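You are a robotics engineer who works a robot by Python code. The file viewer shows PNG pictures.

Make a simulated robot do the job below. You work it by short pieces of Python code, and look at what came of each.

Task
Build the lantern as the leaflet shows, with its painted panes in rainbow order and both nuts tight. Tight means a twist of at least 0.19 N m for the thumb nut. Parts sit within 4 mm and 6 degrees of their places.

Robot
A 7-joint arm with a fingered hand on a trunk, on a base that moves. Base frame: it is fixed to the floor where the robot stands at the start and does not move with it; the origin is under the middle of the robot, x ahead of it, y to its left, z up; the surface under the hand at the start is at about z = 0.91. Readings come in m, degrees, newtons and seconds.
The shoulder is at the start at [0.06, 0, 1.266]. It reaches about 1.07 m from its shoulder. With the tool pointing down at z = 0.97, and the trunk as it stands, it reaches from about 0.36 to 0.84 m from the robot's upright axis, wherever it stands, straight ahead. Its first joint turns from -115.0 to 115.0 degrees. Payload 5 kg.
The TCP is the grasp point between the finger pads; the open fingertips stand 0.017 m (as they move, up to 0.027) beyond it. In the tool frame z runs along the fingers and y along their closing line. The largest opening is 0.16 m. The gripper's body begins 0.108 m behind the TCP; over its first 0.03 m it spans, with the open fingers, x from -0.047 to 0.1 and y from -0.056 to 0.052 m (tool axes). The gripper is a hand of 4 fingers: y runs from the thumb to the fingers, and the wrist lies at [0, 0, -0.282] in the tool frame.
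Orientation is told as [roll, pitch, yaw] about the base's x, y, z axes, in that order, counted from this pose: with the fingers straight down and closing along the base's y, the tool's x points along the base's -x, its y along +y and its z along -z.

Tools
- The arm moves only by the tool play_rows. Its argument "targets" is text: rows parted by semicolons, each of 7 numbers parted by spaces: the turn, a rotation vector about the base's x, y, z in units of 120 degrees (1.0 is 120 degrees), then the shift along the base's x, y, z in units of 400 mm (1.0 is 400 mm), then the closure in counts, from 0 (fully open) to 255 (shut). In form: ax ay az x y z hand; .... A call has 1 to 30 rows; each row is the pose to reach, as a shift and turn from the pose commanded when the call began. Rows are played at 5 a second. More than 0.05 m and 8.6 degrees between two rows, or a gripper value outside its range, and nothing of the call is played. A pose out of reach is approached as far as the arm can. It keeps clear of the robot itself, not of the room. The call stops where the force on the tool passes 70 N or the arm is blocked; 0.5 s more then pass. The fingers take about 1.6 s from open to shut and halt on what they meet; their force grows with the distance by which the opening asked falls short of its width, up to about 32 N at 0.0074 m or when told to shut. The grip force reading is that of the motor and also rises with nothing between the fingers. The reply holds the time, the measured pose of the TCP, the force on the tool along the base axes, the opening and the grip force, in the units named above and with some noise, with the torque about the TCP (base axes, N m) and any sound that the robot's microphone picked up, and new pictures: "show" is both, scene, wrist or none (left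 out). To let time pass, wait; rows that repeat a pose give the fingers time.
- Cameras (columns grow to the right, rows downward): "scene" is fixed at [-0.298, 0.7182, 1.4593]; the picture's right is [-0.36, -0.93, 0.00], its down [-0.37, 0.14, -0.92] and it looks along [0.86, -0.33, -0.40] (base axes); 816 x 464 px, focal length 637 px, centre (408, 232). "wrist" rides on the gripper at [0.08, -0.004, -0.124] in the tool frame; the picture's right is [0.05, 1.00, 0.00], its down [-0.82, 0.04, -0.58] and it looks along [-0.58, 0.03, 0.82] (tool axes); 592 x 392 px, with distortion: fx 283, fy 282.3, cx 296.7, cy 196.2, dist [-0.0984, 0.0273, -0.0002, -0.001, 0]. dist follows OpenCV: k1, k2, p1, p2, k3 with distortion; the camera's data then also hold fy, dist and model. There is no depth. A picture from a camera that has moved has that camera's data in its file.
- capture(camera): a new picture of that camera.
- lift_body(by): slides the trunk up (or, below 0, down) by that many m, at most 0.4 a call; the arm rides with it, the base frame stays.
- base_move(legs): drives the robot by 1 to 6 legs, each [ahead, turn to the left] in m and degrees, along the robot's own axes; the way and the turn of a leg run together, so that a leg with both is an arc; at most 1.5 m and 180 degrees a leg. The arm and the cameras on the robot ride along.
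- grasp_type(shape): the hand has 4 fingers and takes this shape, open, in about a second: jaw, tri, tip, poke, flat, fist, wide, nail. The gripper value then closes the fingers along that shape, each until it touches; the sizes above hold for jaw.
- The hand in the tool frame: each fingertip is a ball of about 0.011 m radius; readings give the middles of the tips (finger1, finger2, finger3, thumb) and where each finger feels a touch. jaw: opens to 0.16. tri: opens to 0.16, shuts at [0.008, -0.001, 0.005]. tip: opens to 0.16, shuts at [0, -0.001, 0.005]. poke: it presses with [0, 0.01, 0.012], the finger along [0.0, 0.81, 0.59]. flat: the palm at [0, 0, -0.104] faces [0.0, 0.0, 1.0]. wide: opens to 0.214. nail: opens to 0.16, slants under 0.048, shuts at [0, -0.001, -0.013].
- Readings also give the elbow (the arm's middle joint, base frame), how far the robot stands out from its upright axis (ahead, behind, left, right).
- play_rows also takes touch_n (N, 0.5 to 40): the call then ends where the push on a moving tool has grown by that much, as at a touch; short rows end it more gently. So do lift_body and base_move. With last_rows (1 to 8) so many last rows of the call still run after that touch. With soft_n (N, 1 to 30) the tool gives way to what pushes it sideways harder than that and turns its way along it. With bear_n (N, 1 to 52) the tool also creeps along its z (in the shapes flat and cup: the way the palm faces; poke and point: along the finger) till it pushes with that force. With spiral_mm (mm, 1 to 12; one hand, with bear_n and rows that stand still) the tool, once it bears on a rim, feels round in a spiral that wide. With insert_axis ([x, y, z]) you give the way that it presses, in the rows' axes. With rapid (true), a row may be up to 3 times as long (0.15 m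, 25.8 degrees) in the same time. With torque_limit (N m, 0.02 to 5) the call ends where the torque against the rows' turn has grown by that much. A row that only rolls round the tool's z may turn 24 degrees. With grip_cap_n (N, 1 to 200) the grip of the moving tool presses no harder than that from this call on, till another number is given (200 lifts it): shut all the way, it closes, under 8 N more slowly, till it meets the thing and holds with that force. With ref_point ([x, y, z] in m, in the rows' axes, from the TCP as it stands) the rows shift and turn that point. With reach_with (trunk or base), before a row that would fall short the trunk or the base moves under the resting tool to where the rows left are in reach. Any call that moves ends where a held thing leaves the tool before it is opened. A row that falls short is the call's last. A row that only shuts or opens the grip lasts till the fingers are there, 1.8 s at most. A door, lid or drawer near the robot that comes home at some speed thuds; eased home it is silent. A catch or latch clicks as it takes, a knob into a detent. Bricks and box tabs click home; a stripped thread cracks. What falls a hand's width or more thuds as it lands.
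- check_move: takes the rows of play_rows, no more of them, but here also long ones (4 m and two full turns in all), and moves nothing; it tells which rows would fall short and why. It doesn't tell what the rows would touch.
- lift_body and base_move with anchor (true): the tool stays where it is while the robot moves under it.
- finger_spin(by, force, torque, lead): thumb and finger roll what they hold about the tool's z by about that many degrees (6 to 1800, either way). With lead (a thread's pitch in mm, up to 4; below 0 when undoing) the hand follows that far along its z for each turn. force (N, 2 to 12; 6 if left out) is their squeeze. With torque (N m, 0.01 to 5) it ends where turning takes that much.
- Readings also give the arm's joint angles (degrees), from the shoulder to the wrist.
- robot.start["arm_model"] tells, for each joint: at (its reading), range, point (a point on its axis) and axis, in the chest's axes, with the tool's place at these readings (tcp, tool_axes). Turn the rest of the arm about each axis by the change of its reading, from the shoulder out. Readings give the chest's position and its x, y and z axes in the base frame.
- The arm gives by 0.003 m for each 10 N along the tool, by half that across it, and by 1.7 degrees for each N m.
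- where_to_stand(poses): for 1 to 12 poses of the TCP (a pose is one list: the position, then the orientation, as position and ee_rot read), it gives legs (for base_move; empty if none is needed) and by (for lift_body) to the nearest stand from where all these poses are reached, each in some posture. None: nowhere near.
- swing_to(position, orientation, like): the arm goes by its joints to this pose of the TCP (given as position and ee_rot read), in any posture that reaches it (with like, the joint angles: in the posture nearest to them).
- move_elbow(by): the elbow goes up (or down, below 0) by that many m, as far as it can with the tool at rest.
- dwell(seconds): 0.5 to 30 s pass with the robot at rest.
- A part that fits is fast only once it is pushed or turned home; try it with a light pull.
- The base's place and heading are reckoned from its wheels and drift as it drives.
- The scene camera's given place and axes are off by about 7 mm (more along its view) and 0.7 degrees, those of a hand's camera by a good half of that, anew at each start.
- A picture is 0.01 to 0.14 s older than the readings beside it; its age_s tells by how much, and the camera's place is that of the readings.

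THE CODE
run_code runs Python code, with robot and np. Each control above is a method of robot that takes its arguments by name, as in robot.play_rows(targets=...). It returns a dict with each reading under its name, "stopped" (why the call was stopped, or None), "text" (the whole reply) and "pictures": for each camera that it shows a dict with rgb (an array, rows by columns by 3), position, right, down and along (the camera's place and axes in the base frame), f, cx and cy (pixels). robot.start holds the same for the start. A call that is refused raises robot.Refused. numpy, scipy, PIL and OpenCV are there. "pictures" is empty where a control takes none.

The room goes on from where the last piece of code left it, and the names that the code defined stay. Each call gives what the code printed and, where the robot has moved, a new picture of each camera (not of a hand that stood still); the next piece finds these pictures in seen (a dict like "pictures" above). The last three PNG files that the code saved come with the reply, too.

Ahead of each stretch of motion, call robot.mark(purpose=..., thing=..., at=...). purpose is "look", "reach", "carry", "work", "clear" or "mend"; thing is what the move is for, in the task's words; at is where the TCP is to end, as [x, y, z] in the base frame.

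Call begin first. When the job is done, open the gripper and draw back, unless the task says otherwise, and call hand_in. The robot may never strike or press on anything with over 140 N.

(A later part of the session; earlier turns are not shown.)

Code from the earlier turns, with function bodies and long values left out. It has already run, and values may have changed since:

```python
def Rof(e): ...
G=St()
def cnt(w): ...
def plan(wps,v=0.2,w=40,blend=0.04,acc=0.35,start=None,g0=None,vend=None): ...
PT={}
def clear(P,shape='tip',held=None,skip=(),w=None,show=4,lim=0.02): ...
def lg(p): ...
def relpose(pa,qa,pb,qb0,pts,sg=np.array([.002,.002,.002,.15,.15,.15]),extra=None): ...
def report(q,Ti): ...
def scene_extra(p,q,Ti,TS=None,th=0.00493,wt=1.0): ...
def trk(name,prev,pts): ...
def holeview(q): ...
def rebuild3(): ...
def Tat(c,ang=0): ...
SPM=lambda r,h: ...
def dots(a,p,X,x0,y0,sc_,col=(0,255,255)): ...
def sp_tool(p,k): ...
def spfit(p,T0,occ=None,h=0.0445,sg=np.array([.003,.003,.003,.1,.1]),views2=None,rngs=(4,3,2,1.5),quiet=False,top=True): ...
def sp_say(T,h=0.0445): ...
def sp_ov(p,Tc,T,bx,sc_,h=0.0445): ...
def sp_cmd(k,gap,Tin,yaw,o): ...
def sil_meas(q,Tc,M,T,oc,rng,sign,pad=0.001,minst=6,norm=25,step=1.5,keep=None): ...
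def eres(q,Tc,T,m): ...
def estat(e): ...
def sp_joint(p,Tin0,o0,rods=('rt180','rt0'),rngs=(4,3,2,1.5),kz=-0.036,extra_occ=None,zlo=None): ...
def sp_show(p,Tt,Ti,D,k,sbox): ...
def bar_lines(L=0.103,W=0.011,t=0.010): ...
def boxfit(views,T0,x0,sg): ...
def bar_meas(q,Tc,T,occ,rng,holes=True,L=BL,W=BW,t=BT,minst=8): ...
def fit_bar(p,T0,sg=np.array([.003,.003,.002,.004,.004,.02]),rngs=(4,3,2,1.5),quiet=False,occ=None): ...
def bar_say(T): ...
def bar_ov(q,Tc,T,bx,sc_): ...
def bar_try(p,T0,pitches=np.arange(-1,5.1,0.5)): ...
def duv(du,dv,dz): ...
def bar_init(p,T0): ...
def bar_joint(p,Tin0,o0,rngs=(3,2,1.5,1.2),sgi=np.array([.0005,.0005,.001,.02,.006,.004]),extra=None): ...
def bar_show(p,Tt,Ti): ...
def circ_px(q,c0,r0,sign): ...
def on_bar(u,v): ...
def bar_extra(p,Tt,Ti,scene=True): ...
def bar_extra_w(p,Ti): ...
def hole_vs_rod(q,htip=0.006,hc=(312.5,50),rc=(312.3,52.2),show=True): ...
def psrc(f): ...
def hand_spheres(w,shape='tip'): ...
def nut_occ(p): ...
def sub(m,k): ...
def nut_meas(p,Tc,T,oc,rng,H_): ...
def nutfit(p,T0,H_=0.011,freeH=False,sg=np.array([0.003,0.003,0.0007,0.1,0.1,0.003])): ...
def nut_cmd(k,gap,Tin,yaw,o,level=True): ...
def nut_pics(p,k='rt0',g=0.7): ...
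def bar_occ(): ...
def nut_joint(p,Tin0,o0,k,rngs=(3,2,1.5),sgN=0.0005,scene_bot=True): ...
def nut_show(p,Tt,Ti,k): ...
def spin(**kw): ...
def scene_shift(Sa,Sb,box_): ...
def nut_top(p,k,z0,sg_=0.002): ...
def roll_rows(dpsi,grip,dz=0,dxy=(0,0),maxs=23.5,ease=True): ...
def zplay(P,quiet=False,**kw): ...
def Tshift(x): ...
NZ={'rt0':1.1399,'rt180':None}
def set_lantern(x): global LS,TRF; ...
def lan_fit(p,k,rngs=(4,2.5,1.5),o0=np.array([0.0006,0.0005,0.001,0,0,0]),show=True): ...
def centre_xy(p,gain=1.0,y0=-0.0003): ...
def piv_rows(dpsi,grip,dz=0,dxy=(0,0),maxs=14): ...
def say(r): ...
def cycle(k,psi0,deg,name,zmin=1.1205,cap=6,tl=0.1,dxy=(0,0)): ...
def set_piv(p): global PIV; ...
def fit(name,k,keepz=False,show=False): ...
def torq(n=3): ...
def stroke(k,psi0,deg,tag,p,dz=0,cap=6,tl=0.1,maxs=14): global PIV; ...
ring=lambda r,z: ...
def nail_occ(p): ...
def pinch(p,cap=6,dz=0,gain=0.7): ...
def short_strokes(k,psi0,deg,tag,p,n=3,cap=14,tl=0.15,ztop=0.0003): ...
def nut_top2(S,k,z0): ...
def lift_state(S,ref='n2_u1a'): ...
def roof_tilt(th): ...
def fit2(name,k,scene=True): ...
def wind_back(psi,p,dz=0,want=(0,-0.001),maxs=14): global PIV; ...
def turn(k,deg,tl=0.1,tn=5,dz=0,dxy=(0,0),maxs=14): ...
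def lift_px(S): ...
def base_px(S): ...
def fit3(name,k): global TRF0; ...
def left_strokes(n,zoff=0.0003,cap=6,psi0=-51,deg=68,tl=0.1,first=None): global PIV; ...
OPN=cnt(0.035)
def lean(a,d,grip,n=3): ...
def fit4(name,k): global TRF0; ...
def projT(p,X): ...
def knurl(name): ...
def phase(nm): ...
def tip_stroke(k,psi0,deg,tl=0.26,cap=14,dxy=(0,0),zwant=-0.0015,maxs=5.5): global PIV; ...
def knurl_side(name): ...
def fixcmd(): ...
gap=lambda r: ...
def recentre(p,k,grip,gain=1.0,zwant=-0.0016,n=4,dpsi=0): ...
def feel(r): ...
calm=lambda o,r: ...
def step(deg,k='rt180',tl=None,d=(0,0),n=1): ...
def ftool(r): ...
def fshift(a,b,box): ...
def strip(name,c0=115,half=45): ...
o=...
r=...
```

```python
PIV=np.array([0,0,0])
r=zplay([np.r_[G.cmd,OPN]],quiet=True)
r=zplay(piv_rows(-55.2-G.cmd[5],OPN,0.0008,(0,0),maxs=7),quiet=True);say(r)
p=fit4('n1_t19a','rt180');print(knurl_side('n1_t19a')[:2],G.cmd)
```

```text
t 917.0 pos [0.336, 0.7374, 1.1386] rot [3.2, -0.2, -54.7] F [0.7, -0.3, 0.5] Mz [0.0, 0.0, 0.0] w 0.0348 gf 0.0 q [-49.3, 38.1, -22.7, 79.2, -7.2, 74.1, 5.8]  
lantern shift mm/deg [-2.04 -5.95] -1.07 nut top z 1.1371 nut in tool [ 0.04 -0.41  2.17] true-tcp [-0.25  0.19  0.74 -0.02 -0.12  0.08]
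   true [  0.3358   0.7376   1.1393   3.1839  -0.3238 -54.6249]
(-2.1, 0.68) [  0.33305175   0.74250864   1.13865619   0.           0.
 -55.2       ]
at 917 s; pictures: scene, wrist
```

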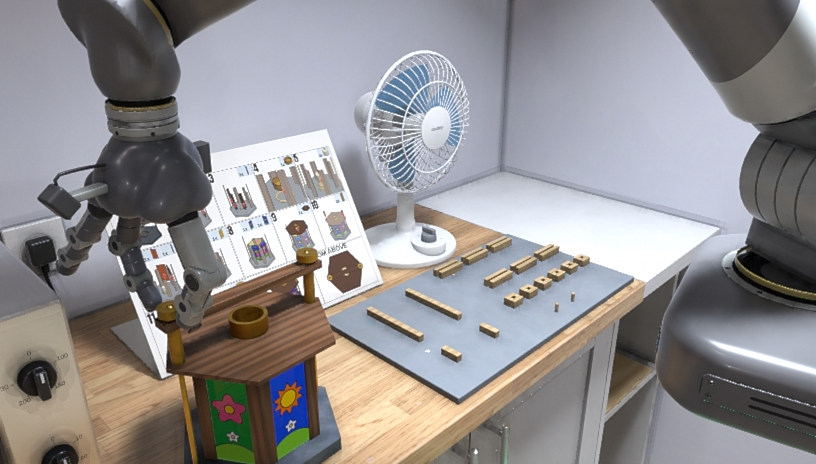

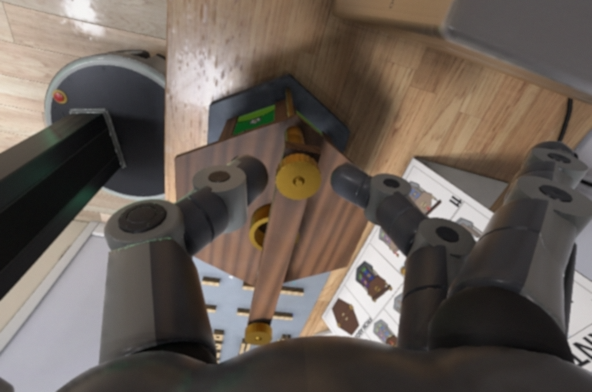

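```python
calm=lambda o,r: bool(o) and o['gap']>38.8 and (r.get('mean force') is None or abs(r['mean force'][2])<1.5) and abs(r['force'][2])<5
q=G.cmd.copy();q[2]-=0.0008
r=zplay([np.r_[q,OPN],np.r_[q,255]],quiet=True,grip_cap_n=5);o=feel(r);print(ftool(r))
for cap in (10,16,22):
    if not calm(o,r): break
    r=zplay([np.r_[G.cmd,255]]*2,quiet=True,grip_cap_n=cap);o=feel(r);print(ftool(r))
if not calm(o,r) or np.linalg.norm(r['force'][:2])>6.5:
    print('not calm');r=zplay([np.r_[G.cmd,OPN]],quiet=True);say(r)
p=fit4('n1_t19b','rt180');print(knurl_side('n1_t19b')[:2])
```

```text
t 918.3 gap 42.4 dx -1.9 cx 0.2 R 13.0 z1 5.7 z3 5.4 gf 4.6 M [0.01, -0.01, 0.03] F [-0.2, -0.2, -0.3] None pos [0.3353, 0.7363, 1.1361] psi -54.7
[-0.  -0.3  0.3]
   t 919.1 gap 41.9 dx -2.5 cx 0.2 R 13.1 z1 6.7 z3 4.8 gf 10.0 M [0.05, 0.01, 0.04] F [-0.3, -0.6, 0.2] [-0.54, -0.32, -0.11] pos [0.3353, 0.7363, 1.136] psi -54.6
[ 0.1 -0.6  0.1]
   t 920.0 gap 42.8 dx -2.6 cx 0.1 R 12.7 z1 6.1 z3 4.8 gf 16.1 M [-0.01, -0.01, 0.11] F [-0.8, -0.1, -0.2] [-0.53, -0.32, -0.15] pos [0.3354, 0.7364, 1.1359] psi -54.4
[ 0.  -0.6  0.2]
   t 920.6 gap 42.8 dx -2.1 cx 0.3 R 12.7 z1 5.1 z3 3.9 gf 22.4 M [-0.01, 0.01, 0.11] F [0.0, -0.1, -0.1] [-0.42, -0.25, 0.12] pos [0.3353, 0.7363, 1.1357] psi -54.4
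[ 0.  -0.5 -0.1]
Traceback (most recent call last):
  File "code400", line 9, in <module>
    p=fit4('n1_t19b','rt180');print(knurl_side('n1_t19b')[:2])
  File "code352", line 8, in fit4
    p=look(name);TRF0=TRF00.copy();set_lantern(LSG);z_=NZ[k];lan_fit(p,k,show=False);set_lantern(LSG);NZ[k]=z_;print('   true',np.round(p['true'],4));return p
  File "code9", line 66, in look
    p=avg('wrist',n);p['tcp']=meas();p['cmd']=G.cmd.copy();p['tips']=np.array(G.last['fingertips']);VIEWS[name]=p
  File "code2", line 8, in avg
    ps=[cap(c) for i in range(n)]
        ~~~^^^
TypeError: 'int' object is not callable
at 921 s; pictures: scene, wrist
```

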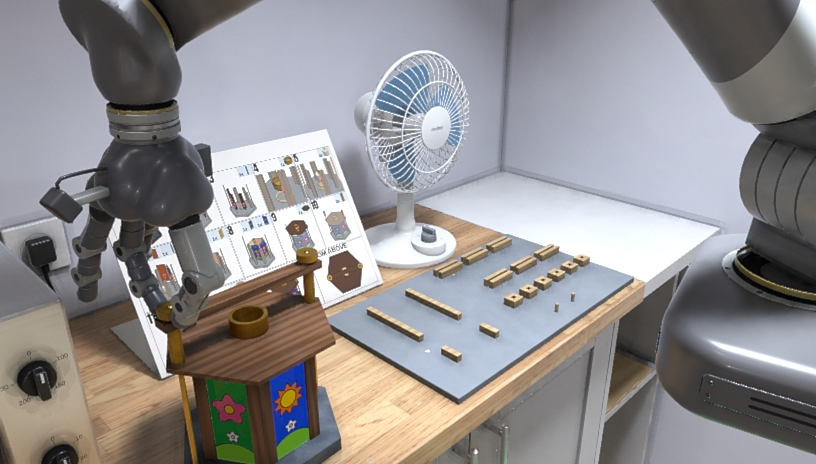

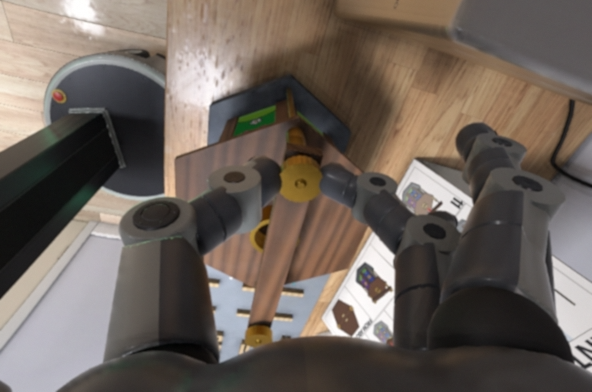

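```python
def cap(c): return robot.capture(camera=c)['pictures'][c]
p=fit4('n1_t19b','rt180');print(knurl_side('n1_t19b')[:2])
r,o=step(3,tl=0.2,n=3);print(ftool(r))
if calm(o,r) and np.linalg.norm(r['force'][:2])<6:
    r=robot.dwell(seconds=0.5);G.last=r;o=feel(r);print(ftool(r))
if not calm(o,r) or np.linalg.norm(r['force'][:2])>6.5:
    print('not calm');r=zplay([np.r_[G.cmd,OPN]],quiet=True);say(r)
p=fit4('n1_t19c','rt180');print(knurl_side('n1_t19c')[:2],G.cmd)
```

```text
lantern shift mm/deg [-2.05 -5.78] -1.12 nut top z 1.1374 nut in tool [ 0.42  0.7  -0.81] true-tcp [-0.03  0.63  0.87 -0.01 -0.08  0.01]
   true [  0.3353   0.7369   1.1366   3.093   -0.1777 -54.3878]
(-2.4, 0.76)
   t 922.0 gap 42.8 dx -2.0 cx 0.0 R 12.9 z1 6.4 z3 3.8 gf 22.2 M [-0.02, -0.02, 0.18] F [-0.4, -1.1, -2.1] None pos [0.3353, 0.7364, 1.136] psi -57.4
    tips [0.0, 0.0203, 0.0053] [-0.0001, -0.0225, 0.0043] 
[-0.7 -0.9  2.1]
   t 922.5 gap 42.8 dx -1.6 cx 0.0 R 12.9 z1 5.7 z3 5.0 gf 21.9 M [0.0, 0.02, 0.18] F [-0.3, -1.8, -2.5] [0.08, -1.74, -1.4] pos [0.3353, 0.7364, 1.1361] psi -57.4
[-1.5 -0.9  1.4]
lantern shift mm/deg [-2.02 -5.82] -1.16 nut top z 1.1373 nut in tool [ 0.26  0.68 -0.49] true-tcp [-0.06  0.67  0.65 -0.01 -0.01  0.02]
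   true [  0.3352   0.7371   1.1367   2.9867  -0.4106 -57.3807]
(-4.3, 0.66) [  0.33305175   0.74250864   1.13785619   0.           0.
 -58.2       ]
at 923 s; pictures: scene, wrist
```

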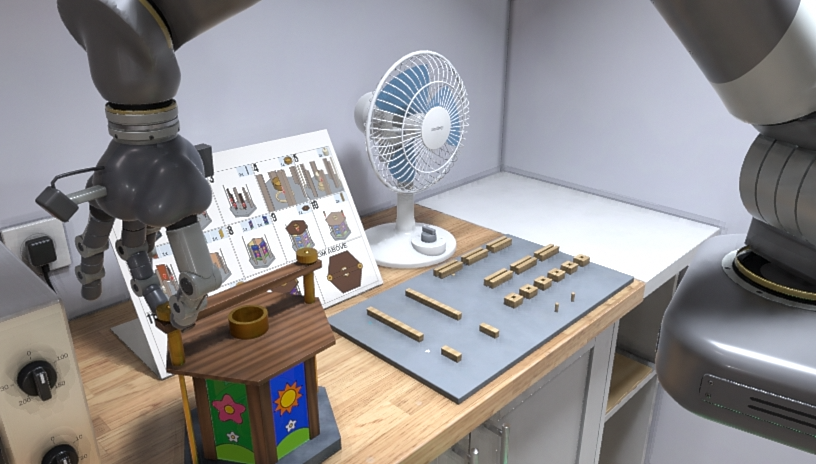

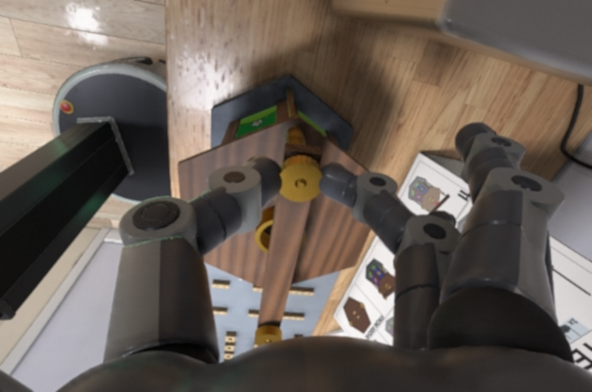

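```python
def guard(o,r):
    if not calm(o,r) or np.linalg.norm(r['force'][:2])>6.5:
        print('not calm');r=zplay([np.r_[G.cmd,OPN]],quiet=True);say(r);return False
    return True
PIV=np.array([0.0002,0.0005,0])
r=zplay([np.r_[G.cmd,255]],quiet=True,grip_cap_n=26);o=feel(r)
if guard(o,r):
    r,o=step(15,tl=0.12,n=6);print(ftool(r))
    if guard(o,r):
        r=robot.dwell(seconds=0.5);G.last=r;o=feel(r);print(ftool(r));guard(o,r)
p=fit4('n1_t19d','rt180');print(knurl_side('n1_t19d')[:2],G.cmd)
```

```text
t 922.9 gap 42.8 dx -1.8 cx 0.3 R 12.8 z1 5.2 z3 4.7 gf 26.3 M [-0.01, -0.04, 0.19] F [-0.2, -2.1, -1.2] [-0.08, -2.06, -2.11] pos [0.3353, 0.7364, 1.1361] psi -57.4
not calm
  t 924.6 pos [0.3356, 0.7362, 1.1382] rot [3.1, -0.3, -57.8] F [0.5, 1.1, -0.1] Mz [-0.02, 0.03, -0.02] w 0.0349 gf 0.0 q [-49.8, 38.4, -23.4, 79.1, -7.0, 74.3, 8.7]  
lantern shift mm/deg [-2.07 -5.78] -1.16 nut top z 1.1369 nut in tool [ 0.31 -0.26  1.31] true-tcp [ 0.32  1.33  0.02 -0.01 -0.11  0.06]
   true [  0.3359   0.7375   1.1382   3.0873  -0.4106 -57.7412]
(-3.9, 0.76) [  0.33305175   0.74250864   1.13785619   0.           0.
 -58.2       ]
at 925 s; pictures: scene, wrist
```

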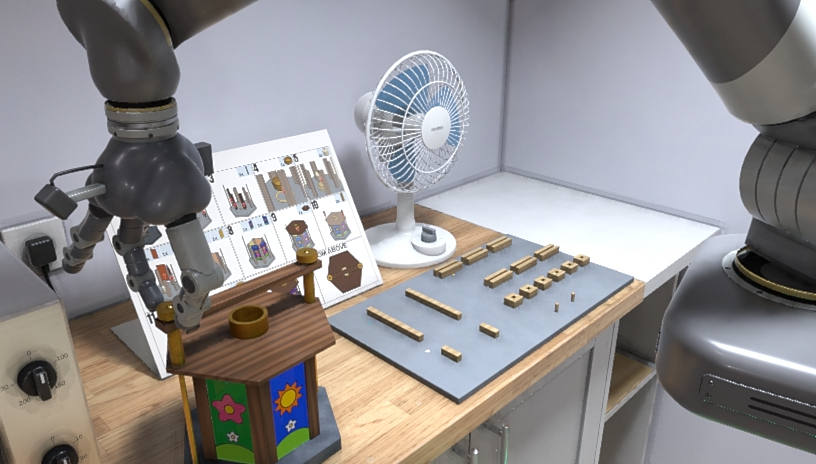

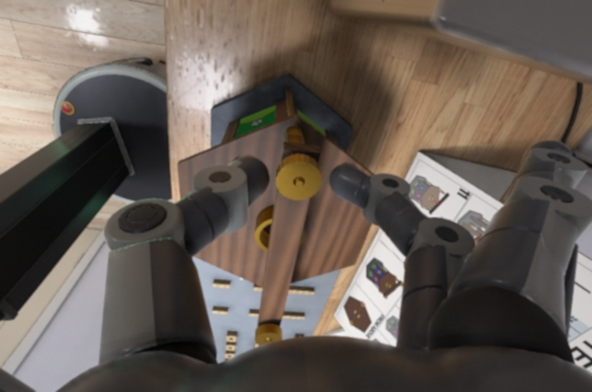

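```python
calm=lambda o,r: bool(o) and o['gap']>38.8 and (r.get('mean force') is None or r['mean force'][2]<2.5) and r['force'][2]<6
def grip_up(q=None,top=25):
    q=G.cmd.copy() if q is None else q
    rows=[np.r_[q,255]] if np.allclose(q,G.cmd) else [np.r_[q,OPN],np.r_[q,255]]
    r=zplay(rows,quiet=True,grip_cap_n=5);o=feel(r)
    for c_ in (13,top):
        if not calm(o,r): break
        r=zplay([np.r_[G.cmd,255]]*2,quiet=True,grip_cap_n=c_);o=feel(r)
    return r,o
q=G.cmd.copy();q[5]+=1.6
r,o=grip_up(q)
PIV=np.array([0.0002,0,0])
if guard(o,r):
    r,o=step(15,tl=0.17,n=6);print(ftool(r))
    if guard(o,r):
        r=robot.dwell(seconds=0.5);G.last=r;o=feel(r);print(ftool(r));guard(o,r)
p=fit4('n1_t20','rt180');print(knurl_side('n1_t20')[:2],G.cmd)
```

```text
t 925.8 gap 45.5 dx -2.0 cx -0.3 R 12.1 z1 4.7 z3 4.5 gf 4.4 M [0.02, 0.02, 0.03] F [0.2, 0.2, 0.6] None pos [0.3353, 0.7361, 1.1382] psi -56.3
   t 926.7 gap 42.7 dx -2.3 cx -0.1 R 12.3 z1 5.2 z3 3.4 gf 13.2 M [-0.03, 0.02, 0.04] F [0.0, 0.4, -0.7] [0.5, -0.49, -0.15] pos [0.3352, 0.736, 1.1384] psi -56.2
   t 927.5 gap 41.1 dx -1.6 cx 0.7 R 12.3 z1 5.2 z3 4.5 gf 24.7 M [0.0, -0.02, 0.1] F [-0.1, 0.0, -0.1] [-0.03, -0.66, 0.15] pos [0.335, 0.7357, 1.1383] psi -56.2
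   t 929.0 gap 41.1 dx -1.5 cx 0.8 R 12.3 z1 5.0 z3 4.4 gf 25.3 M [-0.01, -0.03, 0.22] F [-1.2, -2.4, -0.3] None pos [0.335, 0.7358, 1.1382] psi -70.9
    tips [-0.0003, 0.0189, 0.0055] [0.0002, -0.0222, 0.004] 
[-1.9 -1.9  0.3]
   t 929.5 gap 41.1 dx -1.6 cx 0.0 R 12.3 z1 5.0 z3 3.8 gf 24.4 M [-0.03, 0.01, 0.22] F [-0.5, -2.9, 0.0] [-0.55, -2.71, 0.23] pos [0.335, 0.7359, 1.1382] psi -70.9
[-2.4 -1.4 -0.2]
lantern shift mm/deg [-2.06 -5.76] -1.35 nut top z 1.1376 nut in tool [0.41 0.4  0.75] true-tcp [0.58 1.4  0.12 0.02 0.11 0.03]
   true [  0.3356   0.7373   1.1383   3.0163  -0.2922 -70.8691]
(-3.3, 0.89) [  0.33300479   0.74248584   1.13785619   0.           0.
 -71.6       ]
at 930 s; pictures: scene, wrist
```

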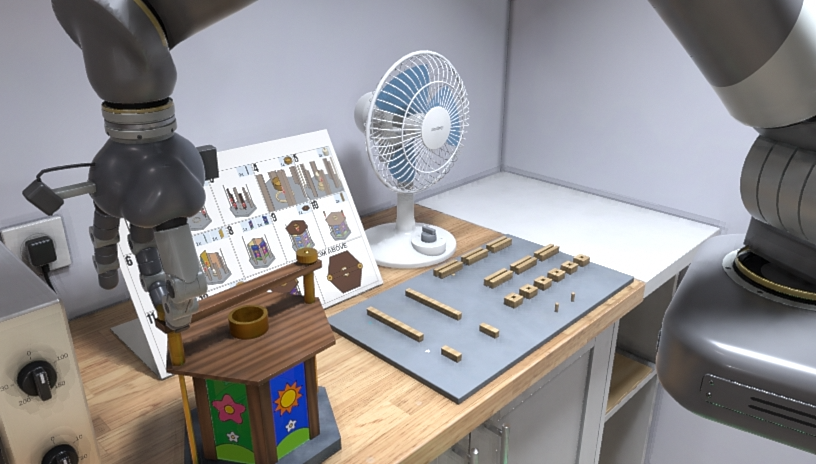

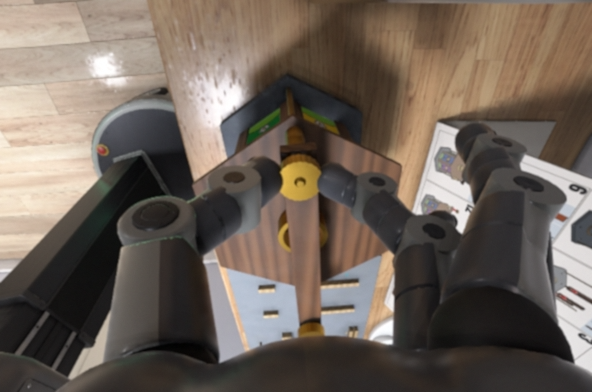

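```python
r,o=step(18,tl=0.09,n=7,d=(0.0003,0));print(ftool(r))
if guard(o,r):
    for i in range(2):
        r=robot.dwell(seconds=0.5);G.last=r;o=feel(r);print(ftool(r))
        if not guard(o,r): break
p=fit4('n1_t21','rt180');print(knurl_side('n1_t21')[:2],G.cmd);lift_state(p['S'],'n1_t11');nut_pics(p,'rt180')
```

```text
t 931.2 gap 41.1 dx -2.3 cx -0.2 R 12.7 z1 5.3 z3 3.7 gf 25.5 M [0.0, 0.01, 0.2] F [-0.7, -4.6, 0.6] None pos [0.3349, 0.736, 1.1382] psi -88.7
    tips [-0.0003, 0.0189, 0.0055] [0.0002, -0.0222, 0.004] 
[-4.6 -0.8 -0.6]
   t 931.7 gap 41.1 dx -1.6 cx 0.5 R 12.7 z1 5.5 z3 4.2 gf 24.7 M [-0.01, 0.0, 0.24] F [0.3, -3.2, 0.4] [-0.87, -3.16, 0.05] pos [0.3349, 0.736, 1.1382] psi -88.7
[-3.1 -0.9 -0. ]
   t 932.2 gap 41.1 dx -2.3 cx 0.2 R 12.9 z1 5.1 z3 4.0 gf 24.5 M [0.0, 0.0, 0.2] F [0.1, -3.9, 0.5] [-0.76, -3.62, -0.13] pos [0.3349, 0.736, 1.1382] psi -88.7
[-3.6 -0.8  0.1]
lantern shift mm/deg [-2.09 -5.93] -1.31 nut top z 1.1379 nut in tool [0.43 0.46 0.57] true-tcp [ 0.4   1.21  0.2  -0.07  0.12  0.05]
   true [  0.3353   0.7372   1.1384   3.1298  -0.1768 -88.6547]
(-6.2, 0.53) [  0.33284836   0.74276028   1.13785619   0.           0.
 -89.6       ]
[('roofL', [-0.01, 0.13]), ('chim', [-0.02, 0.1]), ('roofR', [0.01, 0.05]), ('flower', [-0.06, 0.07]), ('sun', [-0.02, 0.13]), ('baseR', [-0.05, 0.13])]
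at 932 s; pictures: scene, wrist, a.png, b.png
```

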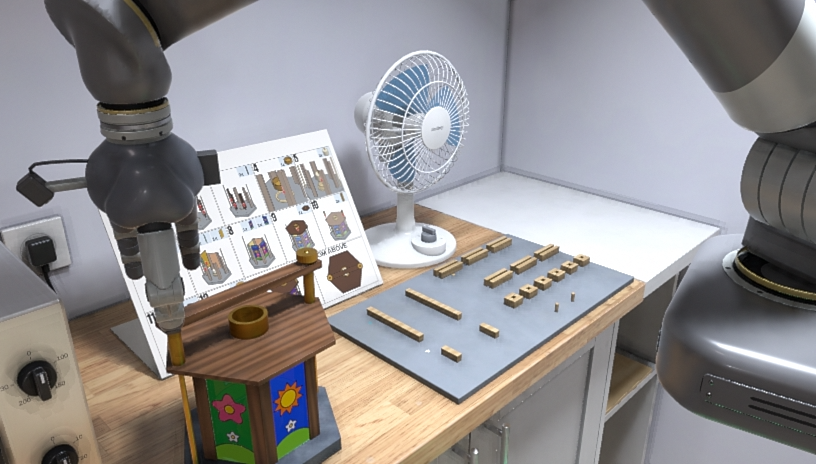

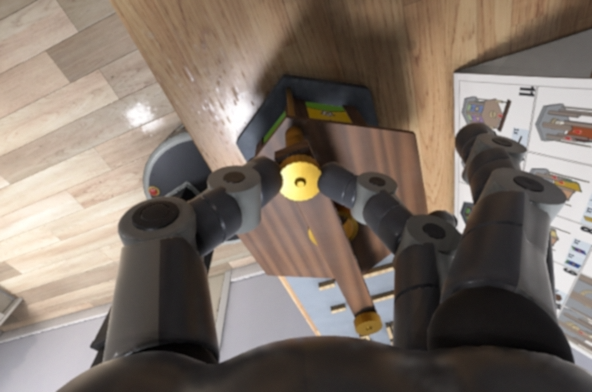

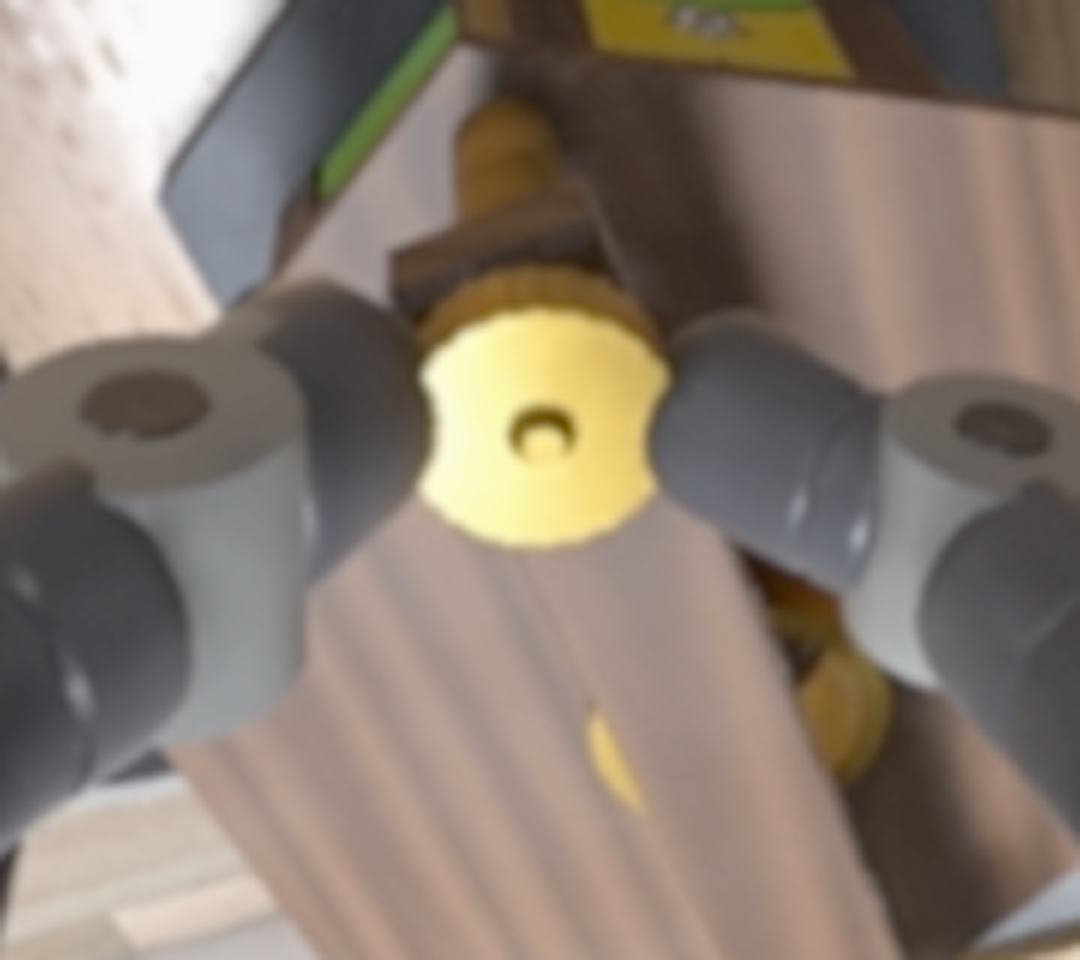

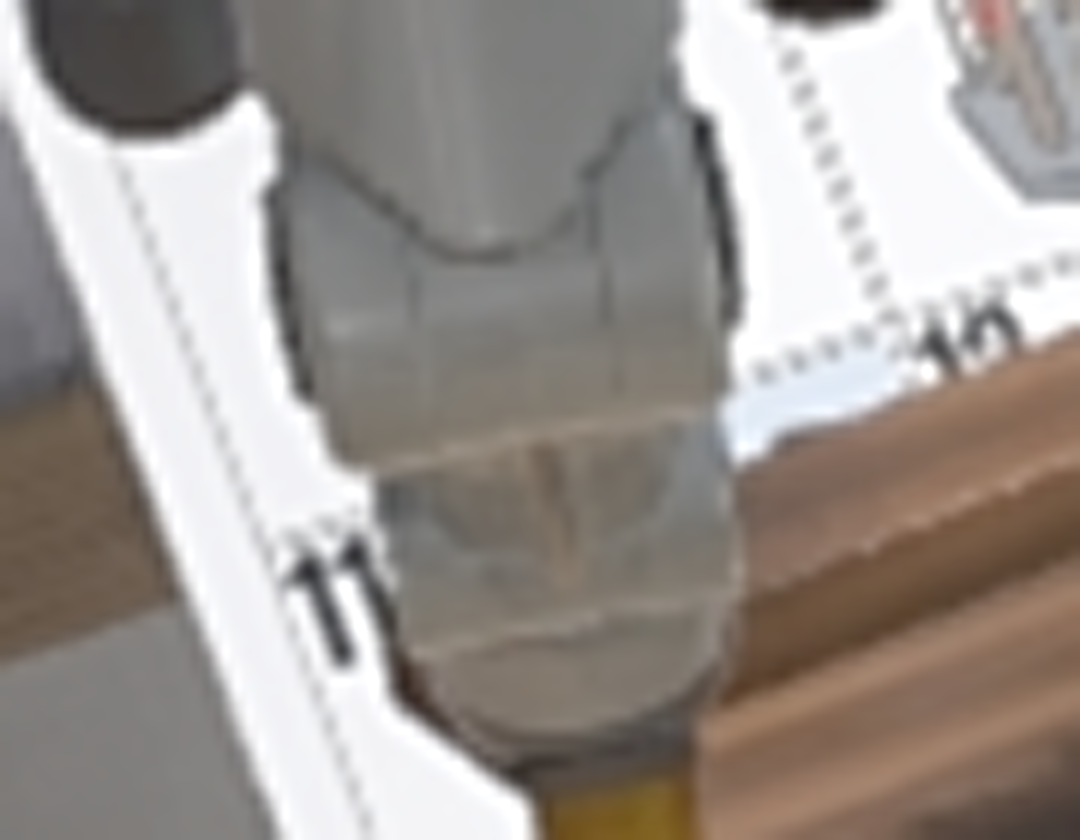

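```python
for psi in (-46,-48,-50,-52):
    for g in (200,):
        print(psi,end=' ');clear(np.array([[*PT['rt180'][:2],1.138,3.2,0,psi,g]]),'tip',skip=('bar','rod180','spL','nutR'))
r,o=step(8,tl=0.09,n=4,d=(0.0004,0));print(ftool(r))
p=fit4('n1_t22','rt180');print(knurl_side('n1_t22')[:2],G.cmd)
PIV=np.array([0,0,0])
r=zplay([np.r_[G.cmd,OPN]],quiet=True)
ph=knurl_side('n1_t22')[0];flat=-41+((ph-56.5+41+7.5)%15-7.5);print('flat',flat)
```

```text
-46 clear(1 rows): ['f1-oven 6.1@0']
-48 clear(1 rows): ['f1-oven 9.8@0']
-50 clear(1 rows): ['f1-oven 13.6@0']
-52 clear(1 rows): ['f1-oven 17.4@0']
   t 933.4 gap 34.8 dx -0.1 cx 0.2 R 11.9 z1 4.8 z3 2.2 gf 24.6 M [-0.11, -0.38, 0.04] F [0.6, 1.1, 1.3] None pos [0.3335, 0.7384, 1.1384] psi -96.9
    tips [-0.0004, 0.0159, 0.0049] [-0.0004, -0.0189, 0.0016] 
[ 1.2  0.5 -1.3]
lantern shift mm/deg [-2.08 -6.  ] -1.27 nut top z 1.1373 nut in tool [-1.43  0.65  2.02] true-tcp [1.64 0.65 0.9  0.04 0.11 0.08]
   true [ 3.35100e-01  7.39100e-01  1.13930e+00  3.23900e+00  7.10000e-03
 -9.68201e+01]
(7.3, 0.4) [  0.33281772   0.74316202   1.13785619   0.           0.
 -97.6       ]
flat -34.2
at 934 s; pictures: scene, wrist
```

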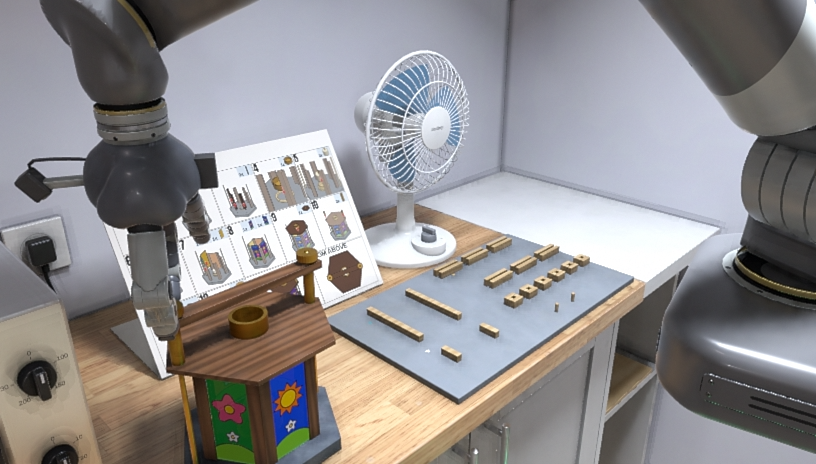

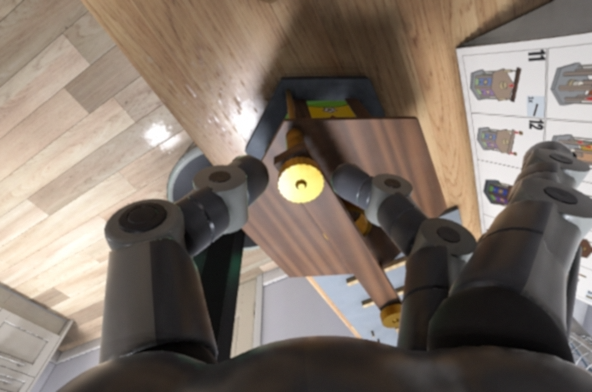

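```python
r=zplay(piv_rows(-62.8-G.cmd[5],OPN,0.0002,(Rof([0,0,-63])@np.r_[-0.0003,0,0])[:2],maxs=8),quiet=True);say(r)
p=fit4('n1_t23a','rt180');ph=knurl_side('n1_t23a');flat=-52+((ph[0]-56.5+52+7.5)%15-7.5);print(ph[:2],'flat',flat,'a',p['true'][5]-flat,G.cmd)
```

```text
t 936.6 pos [0.3355, 0.7375, 1.1389] rot [3.1, 0.1, -62.4] F [0.7, -0.3, -0.2] Mz [-0.01, 0.02, 0.0] w 0.035 gf 0.0 q [-50.3, 38.8, -24.3, 79.0, -6.2, 74.4, 12.8]  
lantern shift mm/deg [-2.15 -5.88] -1.09 nut top z 1.1371 nut in tool [-0.51 -0.71  0.89] true-tcp [ 0.26  0.8  -0.89  0.04 -0.1   0.09]
   true [ 3.35800e-01  7.38300e-01  1.13800e+00  3.14010e+00 -4.00000e-03
 -6.23149e+01]
(7.2, 0.71) flat -49.3 a -13.014921975403844 [  0.33295392   0.74289472   1.13805619   0.           0.
 -62.8       ]
at 937 s; pictures: scene, wrist
```

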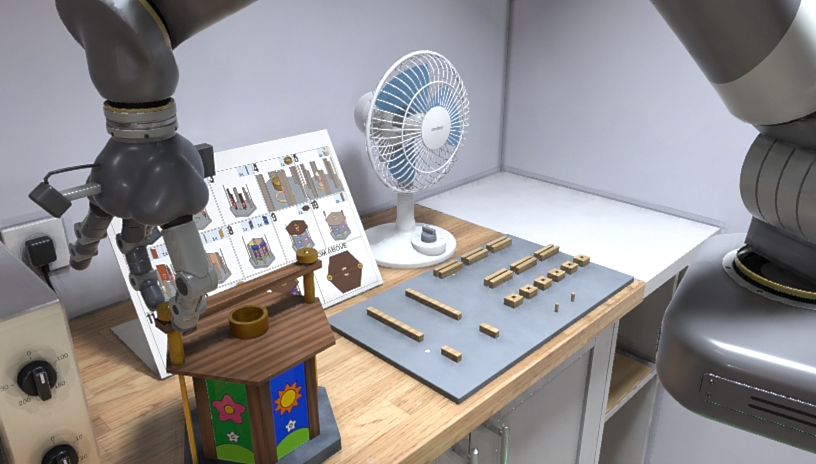

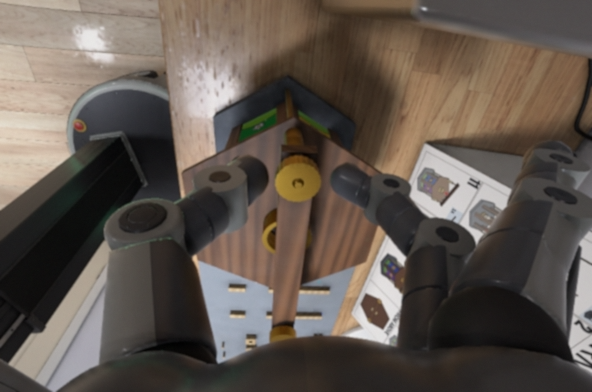

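```python
q=G.cmd.copy();q[5]+=2.7;q[:2]+=(Rof([0,0,q[5]])@np.r_[-0.0003,0,0])[:2]
r,o=grip_up(q,top=27)
PIV=np.array([0,0,0])
if guard(o,r):
    r,o=step(23,tl=0.22,n=9);print(ftool(r))
    if guard(o,r):
        for i in range(2):
            r=robot.dwell(seconds=0.5);G.last=r;o=feel(r);print(ftool(r))
            if not guard(o,r): break
p=fit4('n1_t23','rt180');print(knurl_side('n1_t23')[:2],G.cmd);lift_state(p['S'],'n1_t11')
```

```text
t 938.1 gap 44.8 dx -2.1 cx -0.2 R 12.9 z1 5.5 z3 4.4 gf 4.5 M [0.0, 0.0, 0.03] F [-1.5, -0.3, -0.5] None pos [0.3351, 0.7373, 1.1368] psi -59.8
   t 939.0 gap 41.2 dx -2.0 cx 0.1 R 12.7 z1 5.0 z3 3.9 gf 12.4 M [-0.03, 0.05, 0.06] F [-1.4, -0.6, -0.4] [-1.6, -1.09, -0.08] pos [0.3349, 0.7372, 1.1368] psi -59.7
   t 939.6 gap 41.2 dx -1.5 cx 0.8 R 12.4 z1 5.0 z3 3.9 gf 27.3 M [-0.03, 0.01, 0.15] F [-2.1, -0.3, 0.4] [-1.65, -0.91, -0.05] pos [0.335, 0.7372, 1.1365] psi -59.6
   t 942.0 gap 41.2 dx -1.2 cx -0.4 R 13.2 z1 4.3 z3 4.2 gf 26.6 M [0.02, 0.02, 0.31] F [0.6, -2.0, -0.1] None pos [0.3347, 0.7376, 1.1366] psi -81.9
    tips [-0.001, 0.0183, 0.0067] [-0.0004, -0.0229, 0.0033] 
[-2.1  0.3  0.1]
   t 942.5 gap 41.2 dx -0.9 cx -0.7 R 12.3 z1 4.5 z3 4.6 gf 26.3 M [-0.03, 0.01, 0.28] F [1.1, -1.5, 0.3] [0.95, -1.0, -0.05] pos [0.3347, 0.7376, 1.1366] psi -82.0
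[-1.1  0.8  0. ]
   t 943.0 gap 41.2 dx -1.8 cx -0.7 R 12.3 z1 4.8 z3 4.2 gf 27.2 M [0.0, 0.0, 0.26] F [-0.3, -0.8, 0.8] [0.58, -1.25, -0.18] pos [0.3347, 0.7376, 1.1366] psi -82.0
[-1.3  0.4  0.2]
lantern shift mm/deg [-2.18 -5.99] -1.24 nut top z 1.1374 nut in tool [-0.48  0.27 -0.45] true-tcp [ 0.58  0.37  0.38 -0.06  0.05  0.08]
   true [ 3.35300e-01  7.38000e-01  1.13700e+00  3.23840e+00  5.39000e-02
 -8.19233e+01]
(4.0, 0.84) [  0.33310346   0.74263465   1.13805619   0.           0.
 -83.1       ]
[('roofL', [-0.04, 0.18]), ('chim', [-0.02, 0.18]), ('roofR', [0.02, 0.03]), ('flower', [-0.08, 0.11]), ('sun', [-0.08, 0.17]), ('baseR', [-0.09, 0.17])]
at 943 s; pictures: scene, wrist
```

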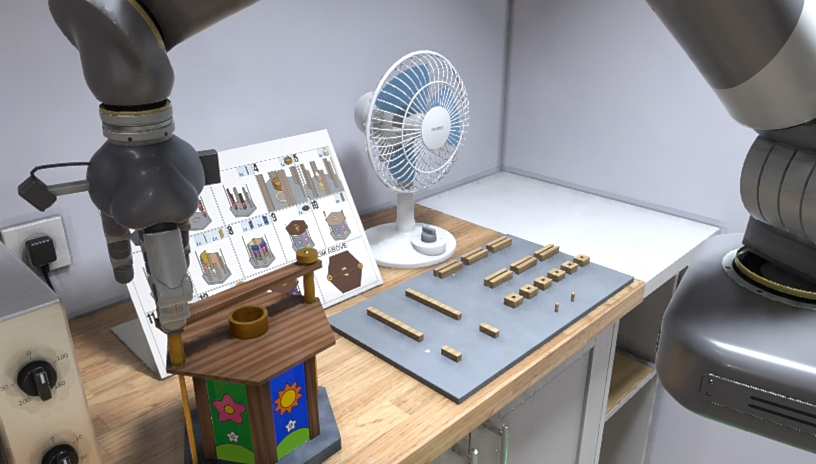

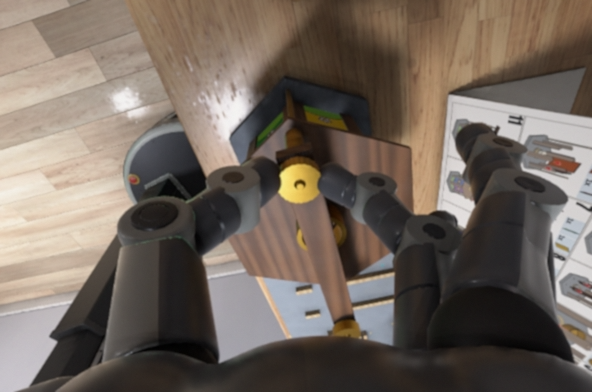

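```python
LSG=np.array([-0.0021,-0.0059,np.radians(-1.18)]);set_lantern(LSG)
robot.mark(purpose='reach',thing='right thumb nut',at=[*PT['rt0'][:2].round(4),1.138])
r=zplay([np.r_[G.cmd,cnt(0.04)]],quiet=True)
c0=G.cmd.copy();dl=np.r_[PT['rt0'][:2]-PT['rt180'][:2],0];g=cnt(0.04)
wps=[np.r_[c0[:2],c0[2]+0.04,0,0,c0[5],g],np.r_[c0[:2]+dl[:2],c0[2]+0.04,0,0,-46.3,g],np.r_[c0[:2]+dl[:2],c0[2]+0.018,0,0,-46.3,g]]
P=plan(wps,v=0.16,w=35,blend=0.015);print(len(P));print(np.round(P,3))
Q=P.copy();Q[:,:3]+=np.array([0.3355,0.7377,1.138])-c0[:3];Q[:,3]=3.2;clear(Q,'tip',show=6)
```

```text
10
[[  0.333   0.743   1.144   0.      0.    -83.1   191.25 ]
 [  0.333   0.743   1.163   0.      0.    -83.1   191.25 ]
 [  0.342   0.725   1.178   0.      0.    -79.052 191.25 ]
 [  0.355   0.698   1.178   0.      0.    -72.808 191.25 ]
 [  0.369   0.671   1.178   0.      0.    -66.564 191.25 ]
 [  0.382   0.644   1.178   0.      0.    -60.32  191.25 ]
 [  0.395   0.617   1.178   0.      0.    -54.075 191.25 ]
 [  0.408   0.591   1.177   0.      0.    -48.082 191.25 ]
 [  0.412   0.583   1.162   0.      0.    -46.3   191.25 ]
 [  0.412   0.583   1.156   0.      0.    -46.3   191.25 ]]
clear(10 rows): ['f2-nutR 9.9@9', 'f2-bar 10.0@0', 'thumb-nutR 11.2@9', 'f2-rod0 13.2@9', 'thumb-bar 16.2@0', 'f2-rod180 16.5@0']
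at 945 s; pictures: scene, wrist
```

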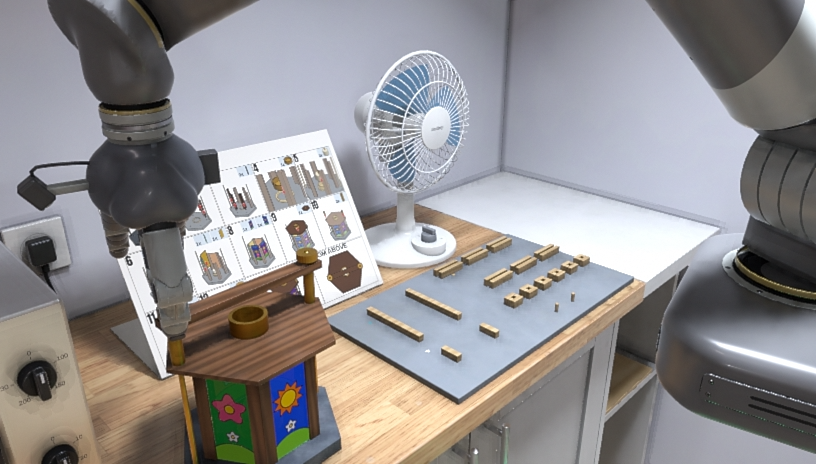

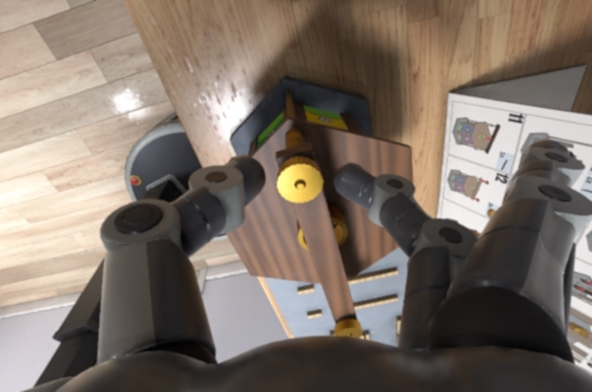

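```python
r=zplay(P,quiet=True);say(r)
NZ['rt0']=1.1367
p=fit4('n0_t1','rt0');print(knurl_side('n0_t1')[:2],phase('n0_t1'),G.cmd);nut_pics(p,'rt0')
```

```text
t 946.9 pos [0.4129, 0.5781, 1.1536] rot [3.4, 0.1, -45.9] F [0.5, 0.0, 0.1] Mz [0.04, -0.03, -0.02] w 0.0396 gf 0.1 q [-40.6, 21.8, -25.0, 102.5, -6.7, 64.1, -13.6]  
lantern shift mm/deg [-2.34 -6.  ] -1.48 nut top z 1.1374 nut in tool [-1.45 -1.86 18.22] true-tcp [ 0.44  1.55  2.13 -0.02 -0.25 -0.11]
   true [  0.4133   0.5797   1.1557   3.3806  -0.1502 -46.0123]
(2.5, 2.62) (2.4, 48) [  0.41199062   0.58339211   1.15605619   0.           0.
 -46.3       ]
at 947 s; pictures: scene, wrist, a.png, b.png
```

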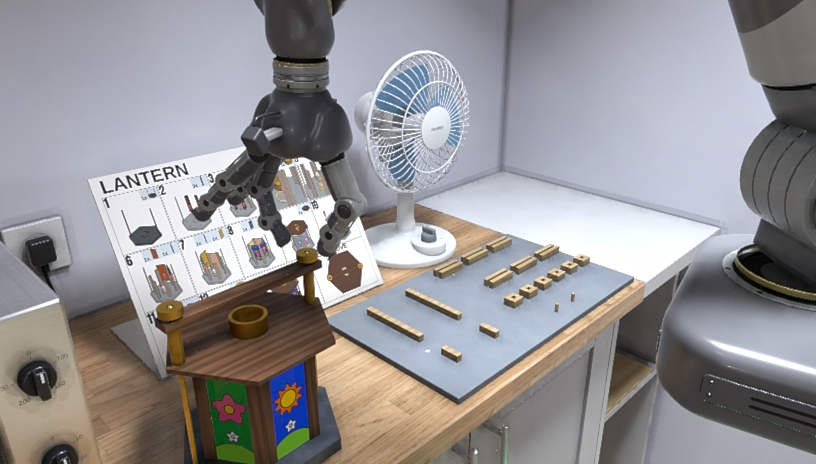

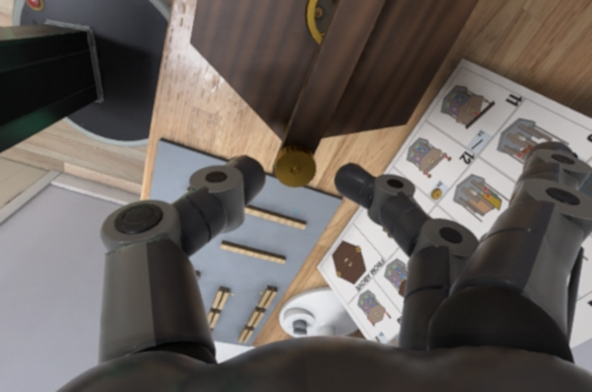

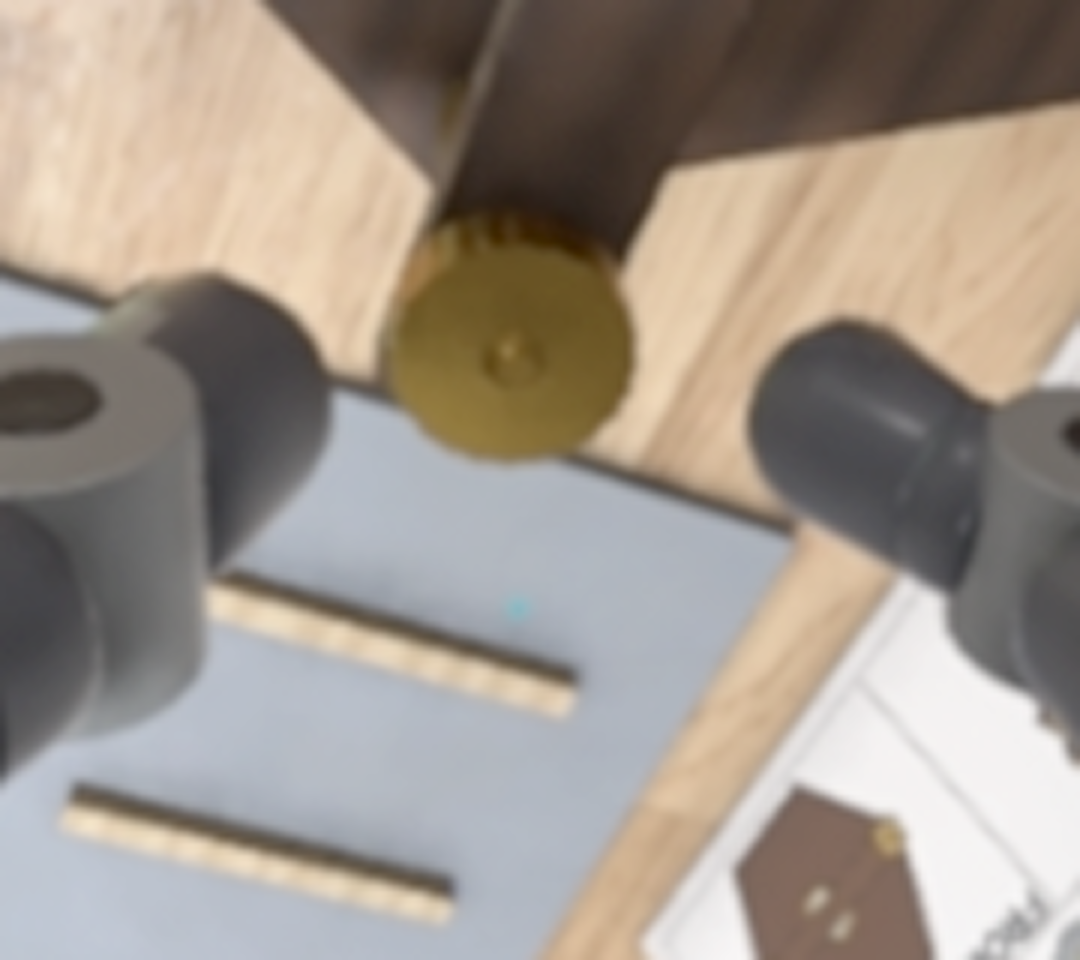

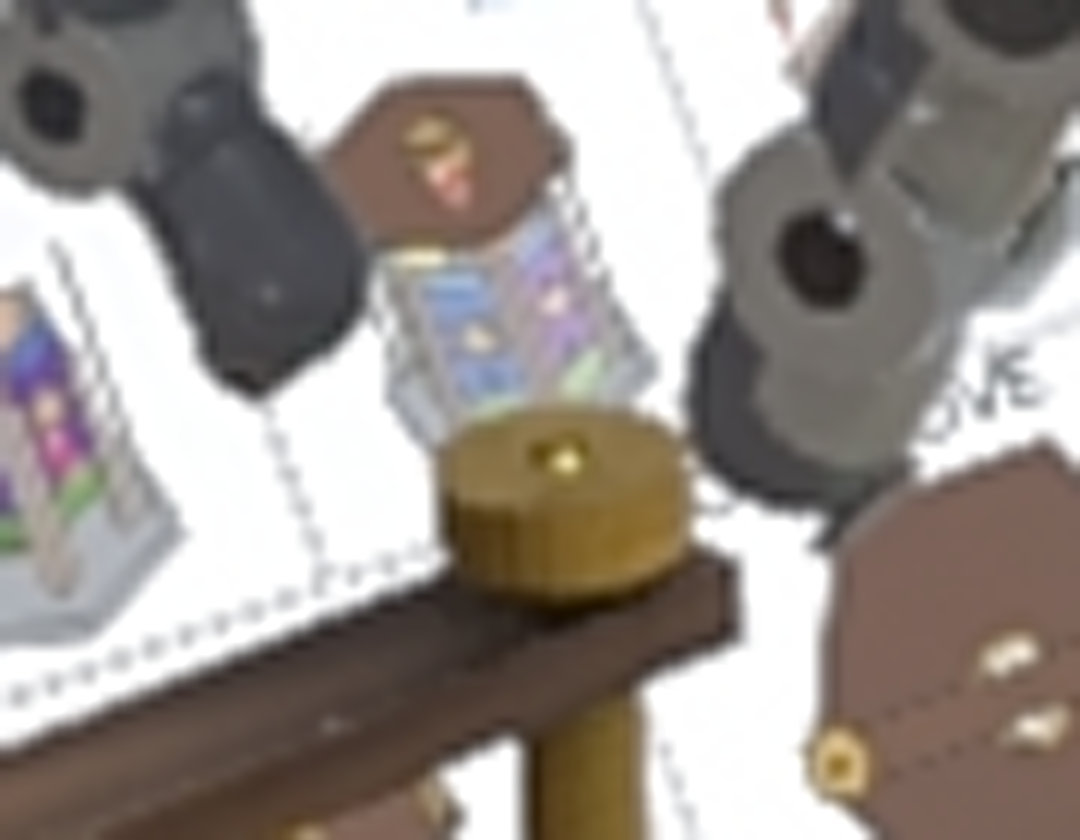

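```python
R_=Rof(p['true'][3:6]);nw=p['true'][:3]+R_@p['nut'];d=nw-R_@np.array([0,-0.0003,0.0008])-p['true'][:3];print(nw,d)
f=[0.25,0.6,0.85,0.97,1]
r=zplay([np.r_[G.cmd[:3]+d*a,0,0,G.cmd[5]-0.4*a,cnt(0.04-0.005*a)] for a in f],quiet=True,touch_n=4);say(r)
p=fit4('n0_t2','rt0');print(knurl_side('n0_t2')[:2],phase('n0_t2'),G.cmd)
```

```text
[0.41381173 0.57803512 1.13743763] [ 0.00065423 -0.00144214 -0.01748089]
  t 948.6 pos [0.4158, 0.5762, 1.1363] rot [3.2, 0.2, -46.3] F [-1.0, 0.9, 0.3] Mz [0.0, 0.0, 0.01] w 0.0354 gf 0.1 q [-40.1, 23.1, -24.6, 103.6, -5.2, 61.5, -13.0]  
lantern shift mm/deg [-2.34 -5.81] -1.22 nut top z 1.1374 nut in tool [ 1.6  -0.69 -0.03] true-tcp [-0.02  1.52  1.16  0.09 -0.34 -0.11]
   true [  0.4158   0.5777   1.1375   3.2918  -0.1378 -46.4139]
(3.2, 2.89) (3.1, 56) [  0.41264486   0.58194997   1.13857529   0.           0.
 -46.7       ]
at 949 s; pictures: scene, wrist
```

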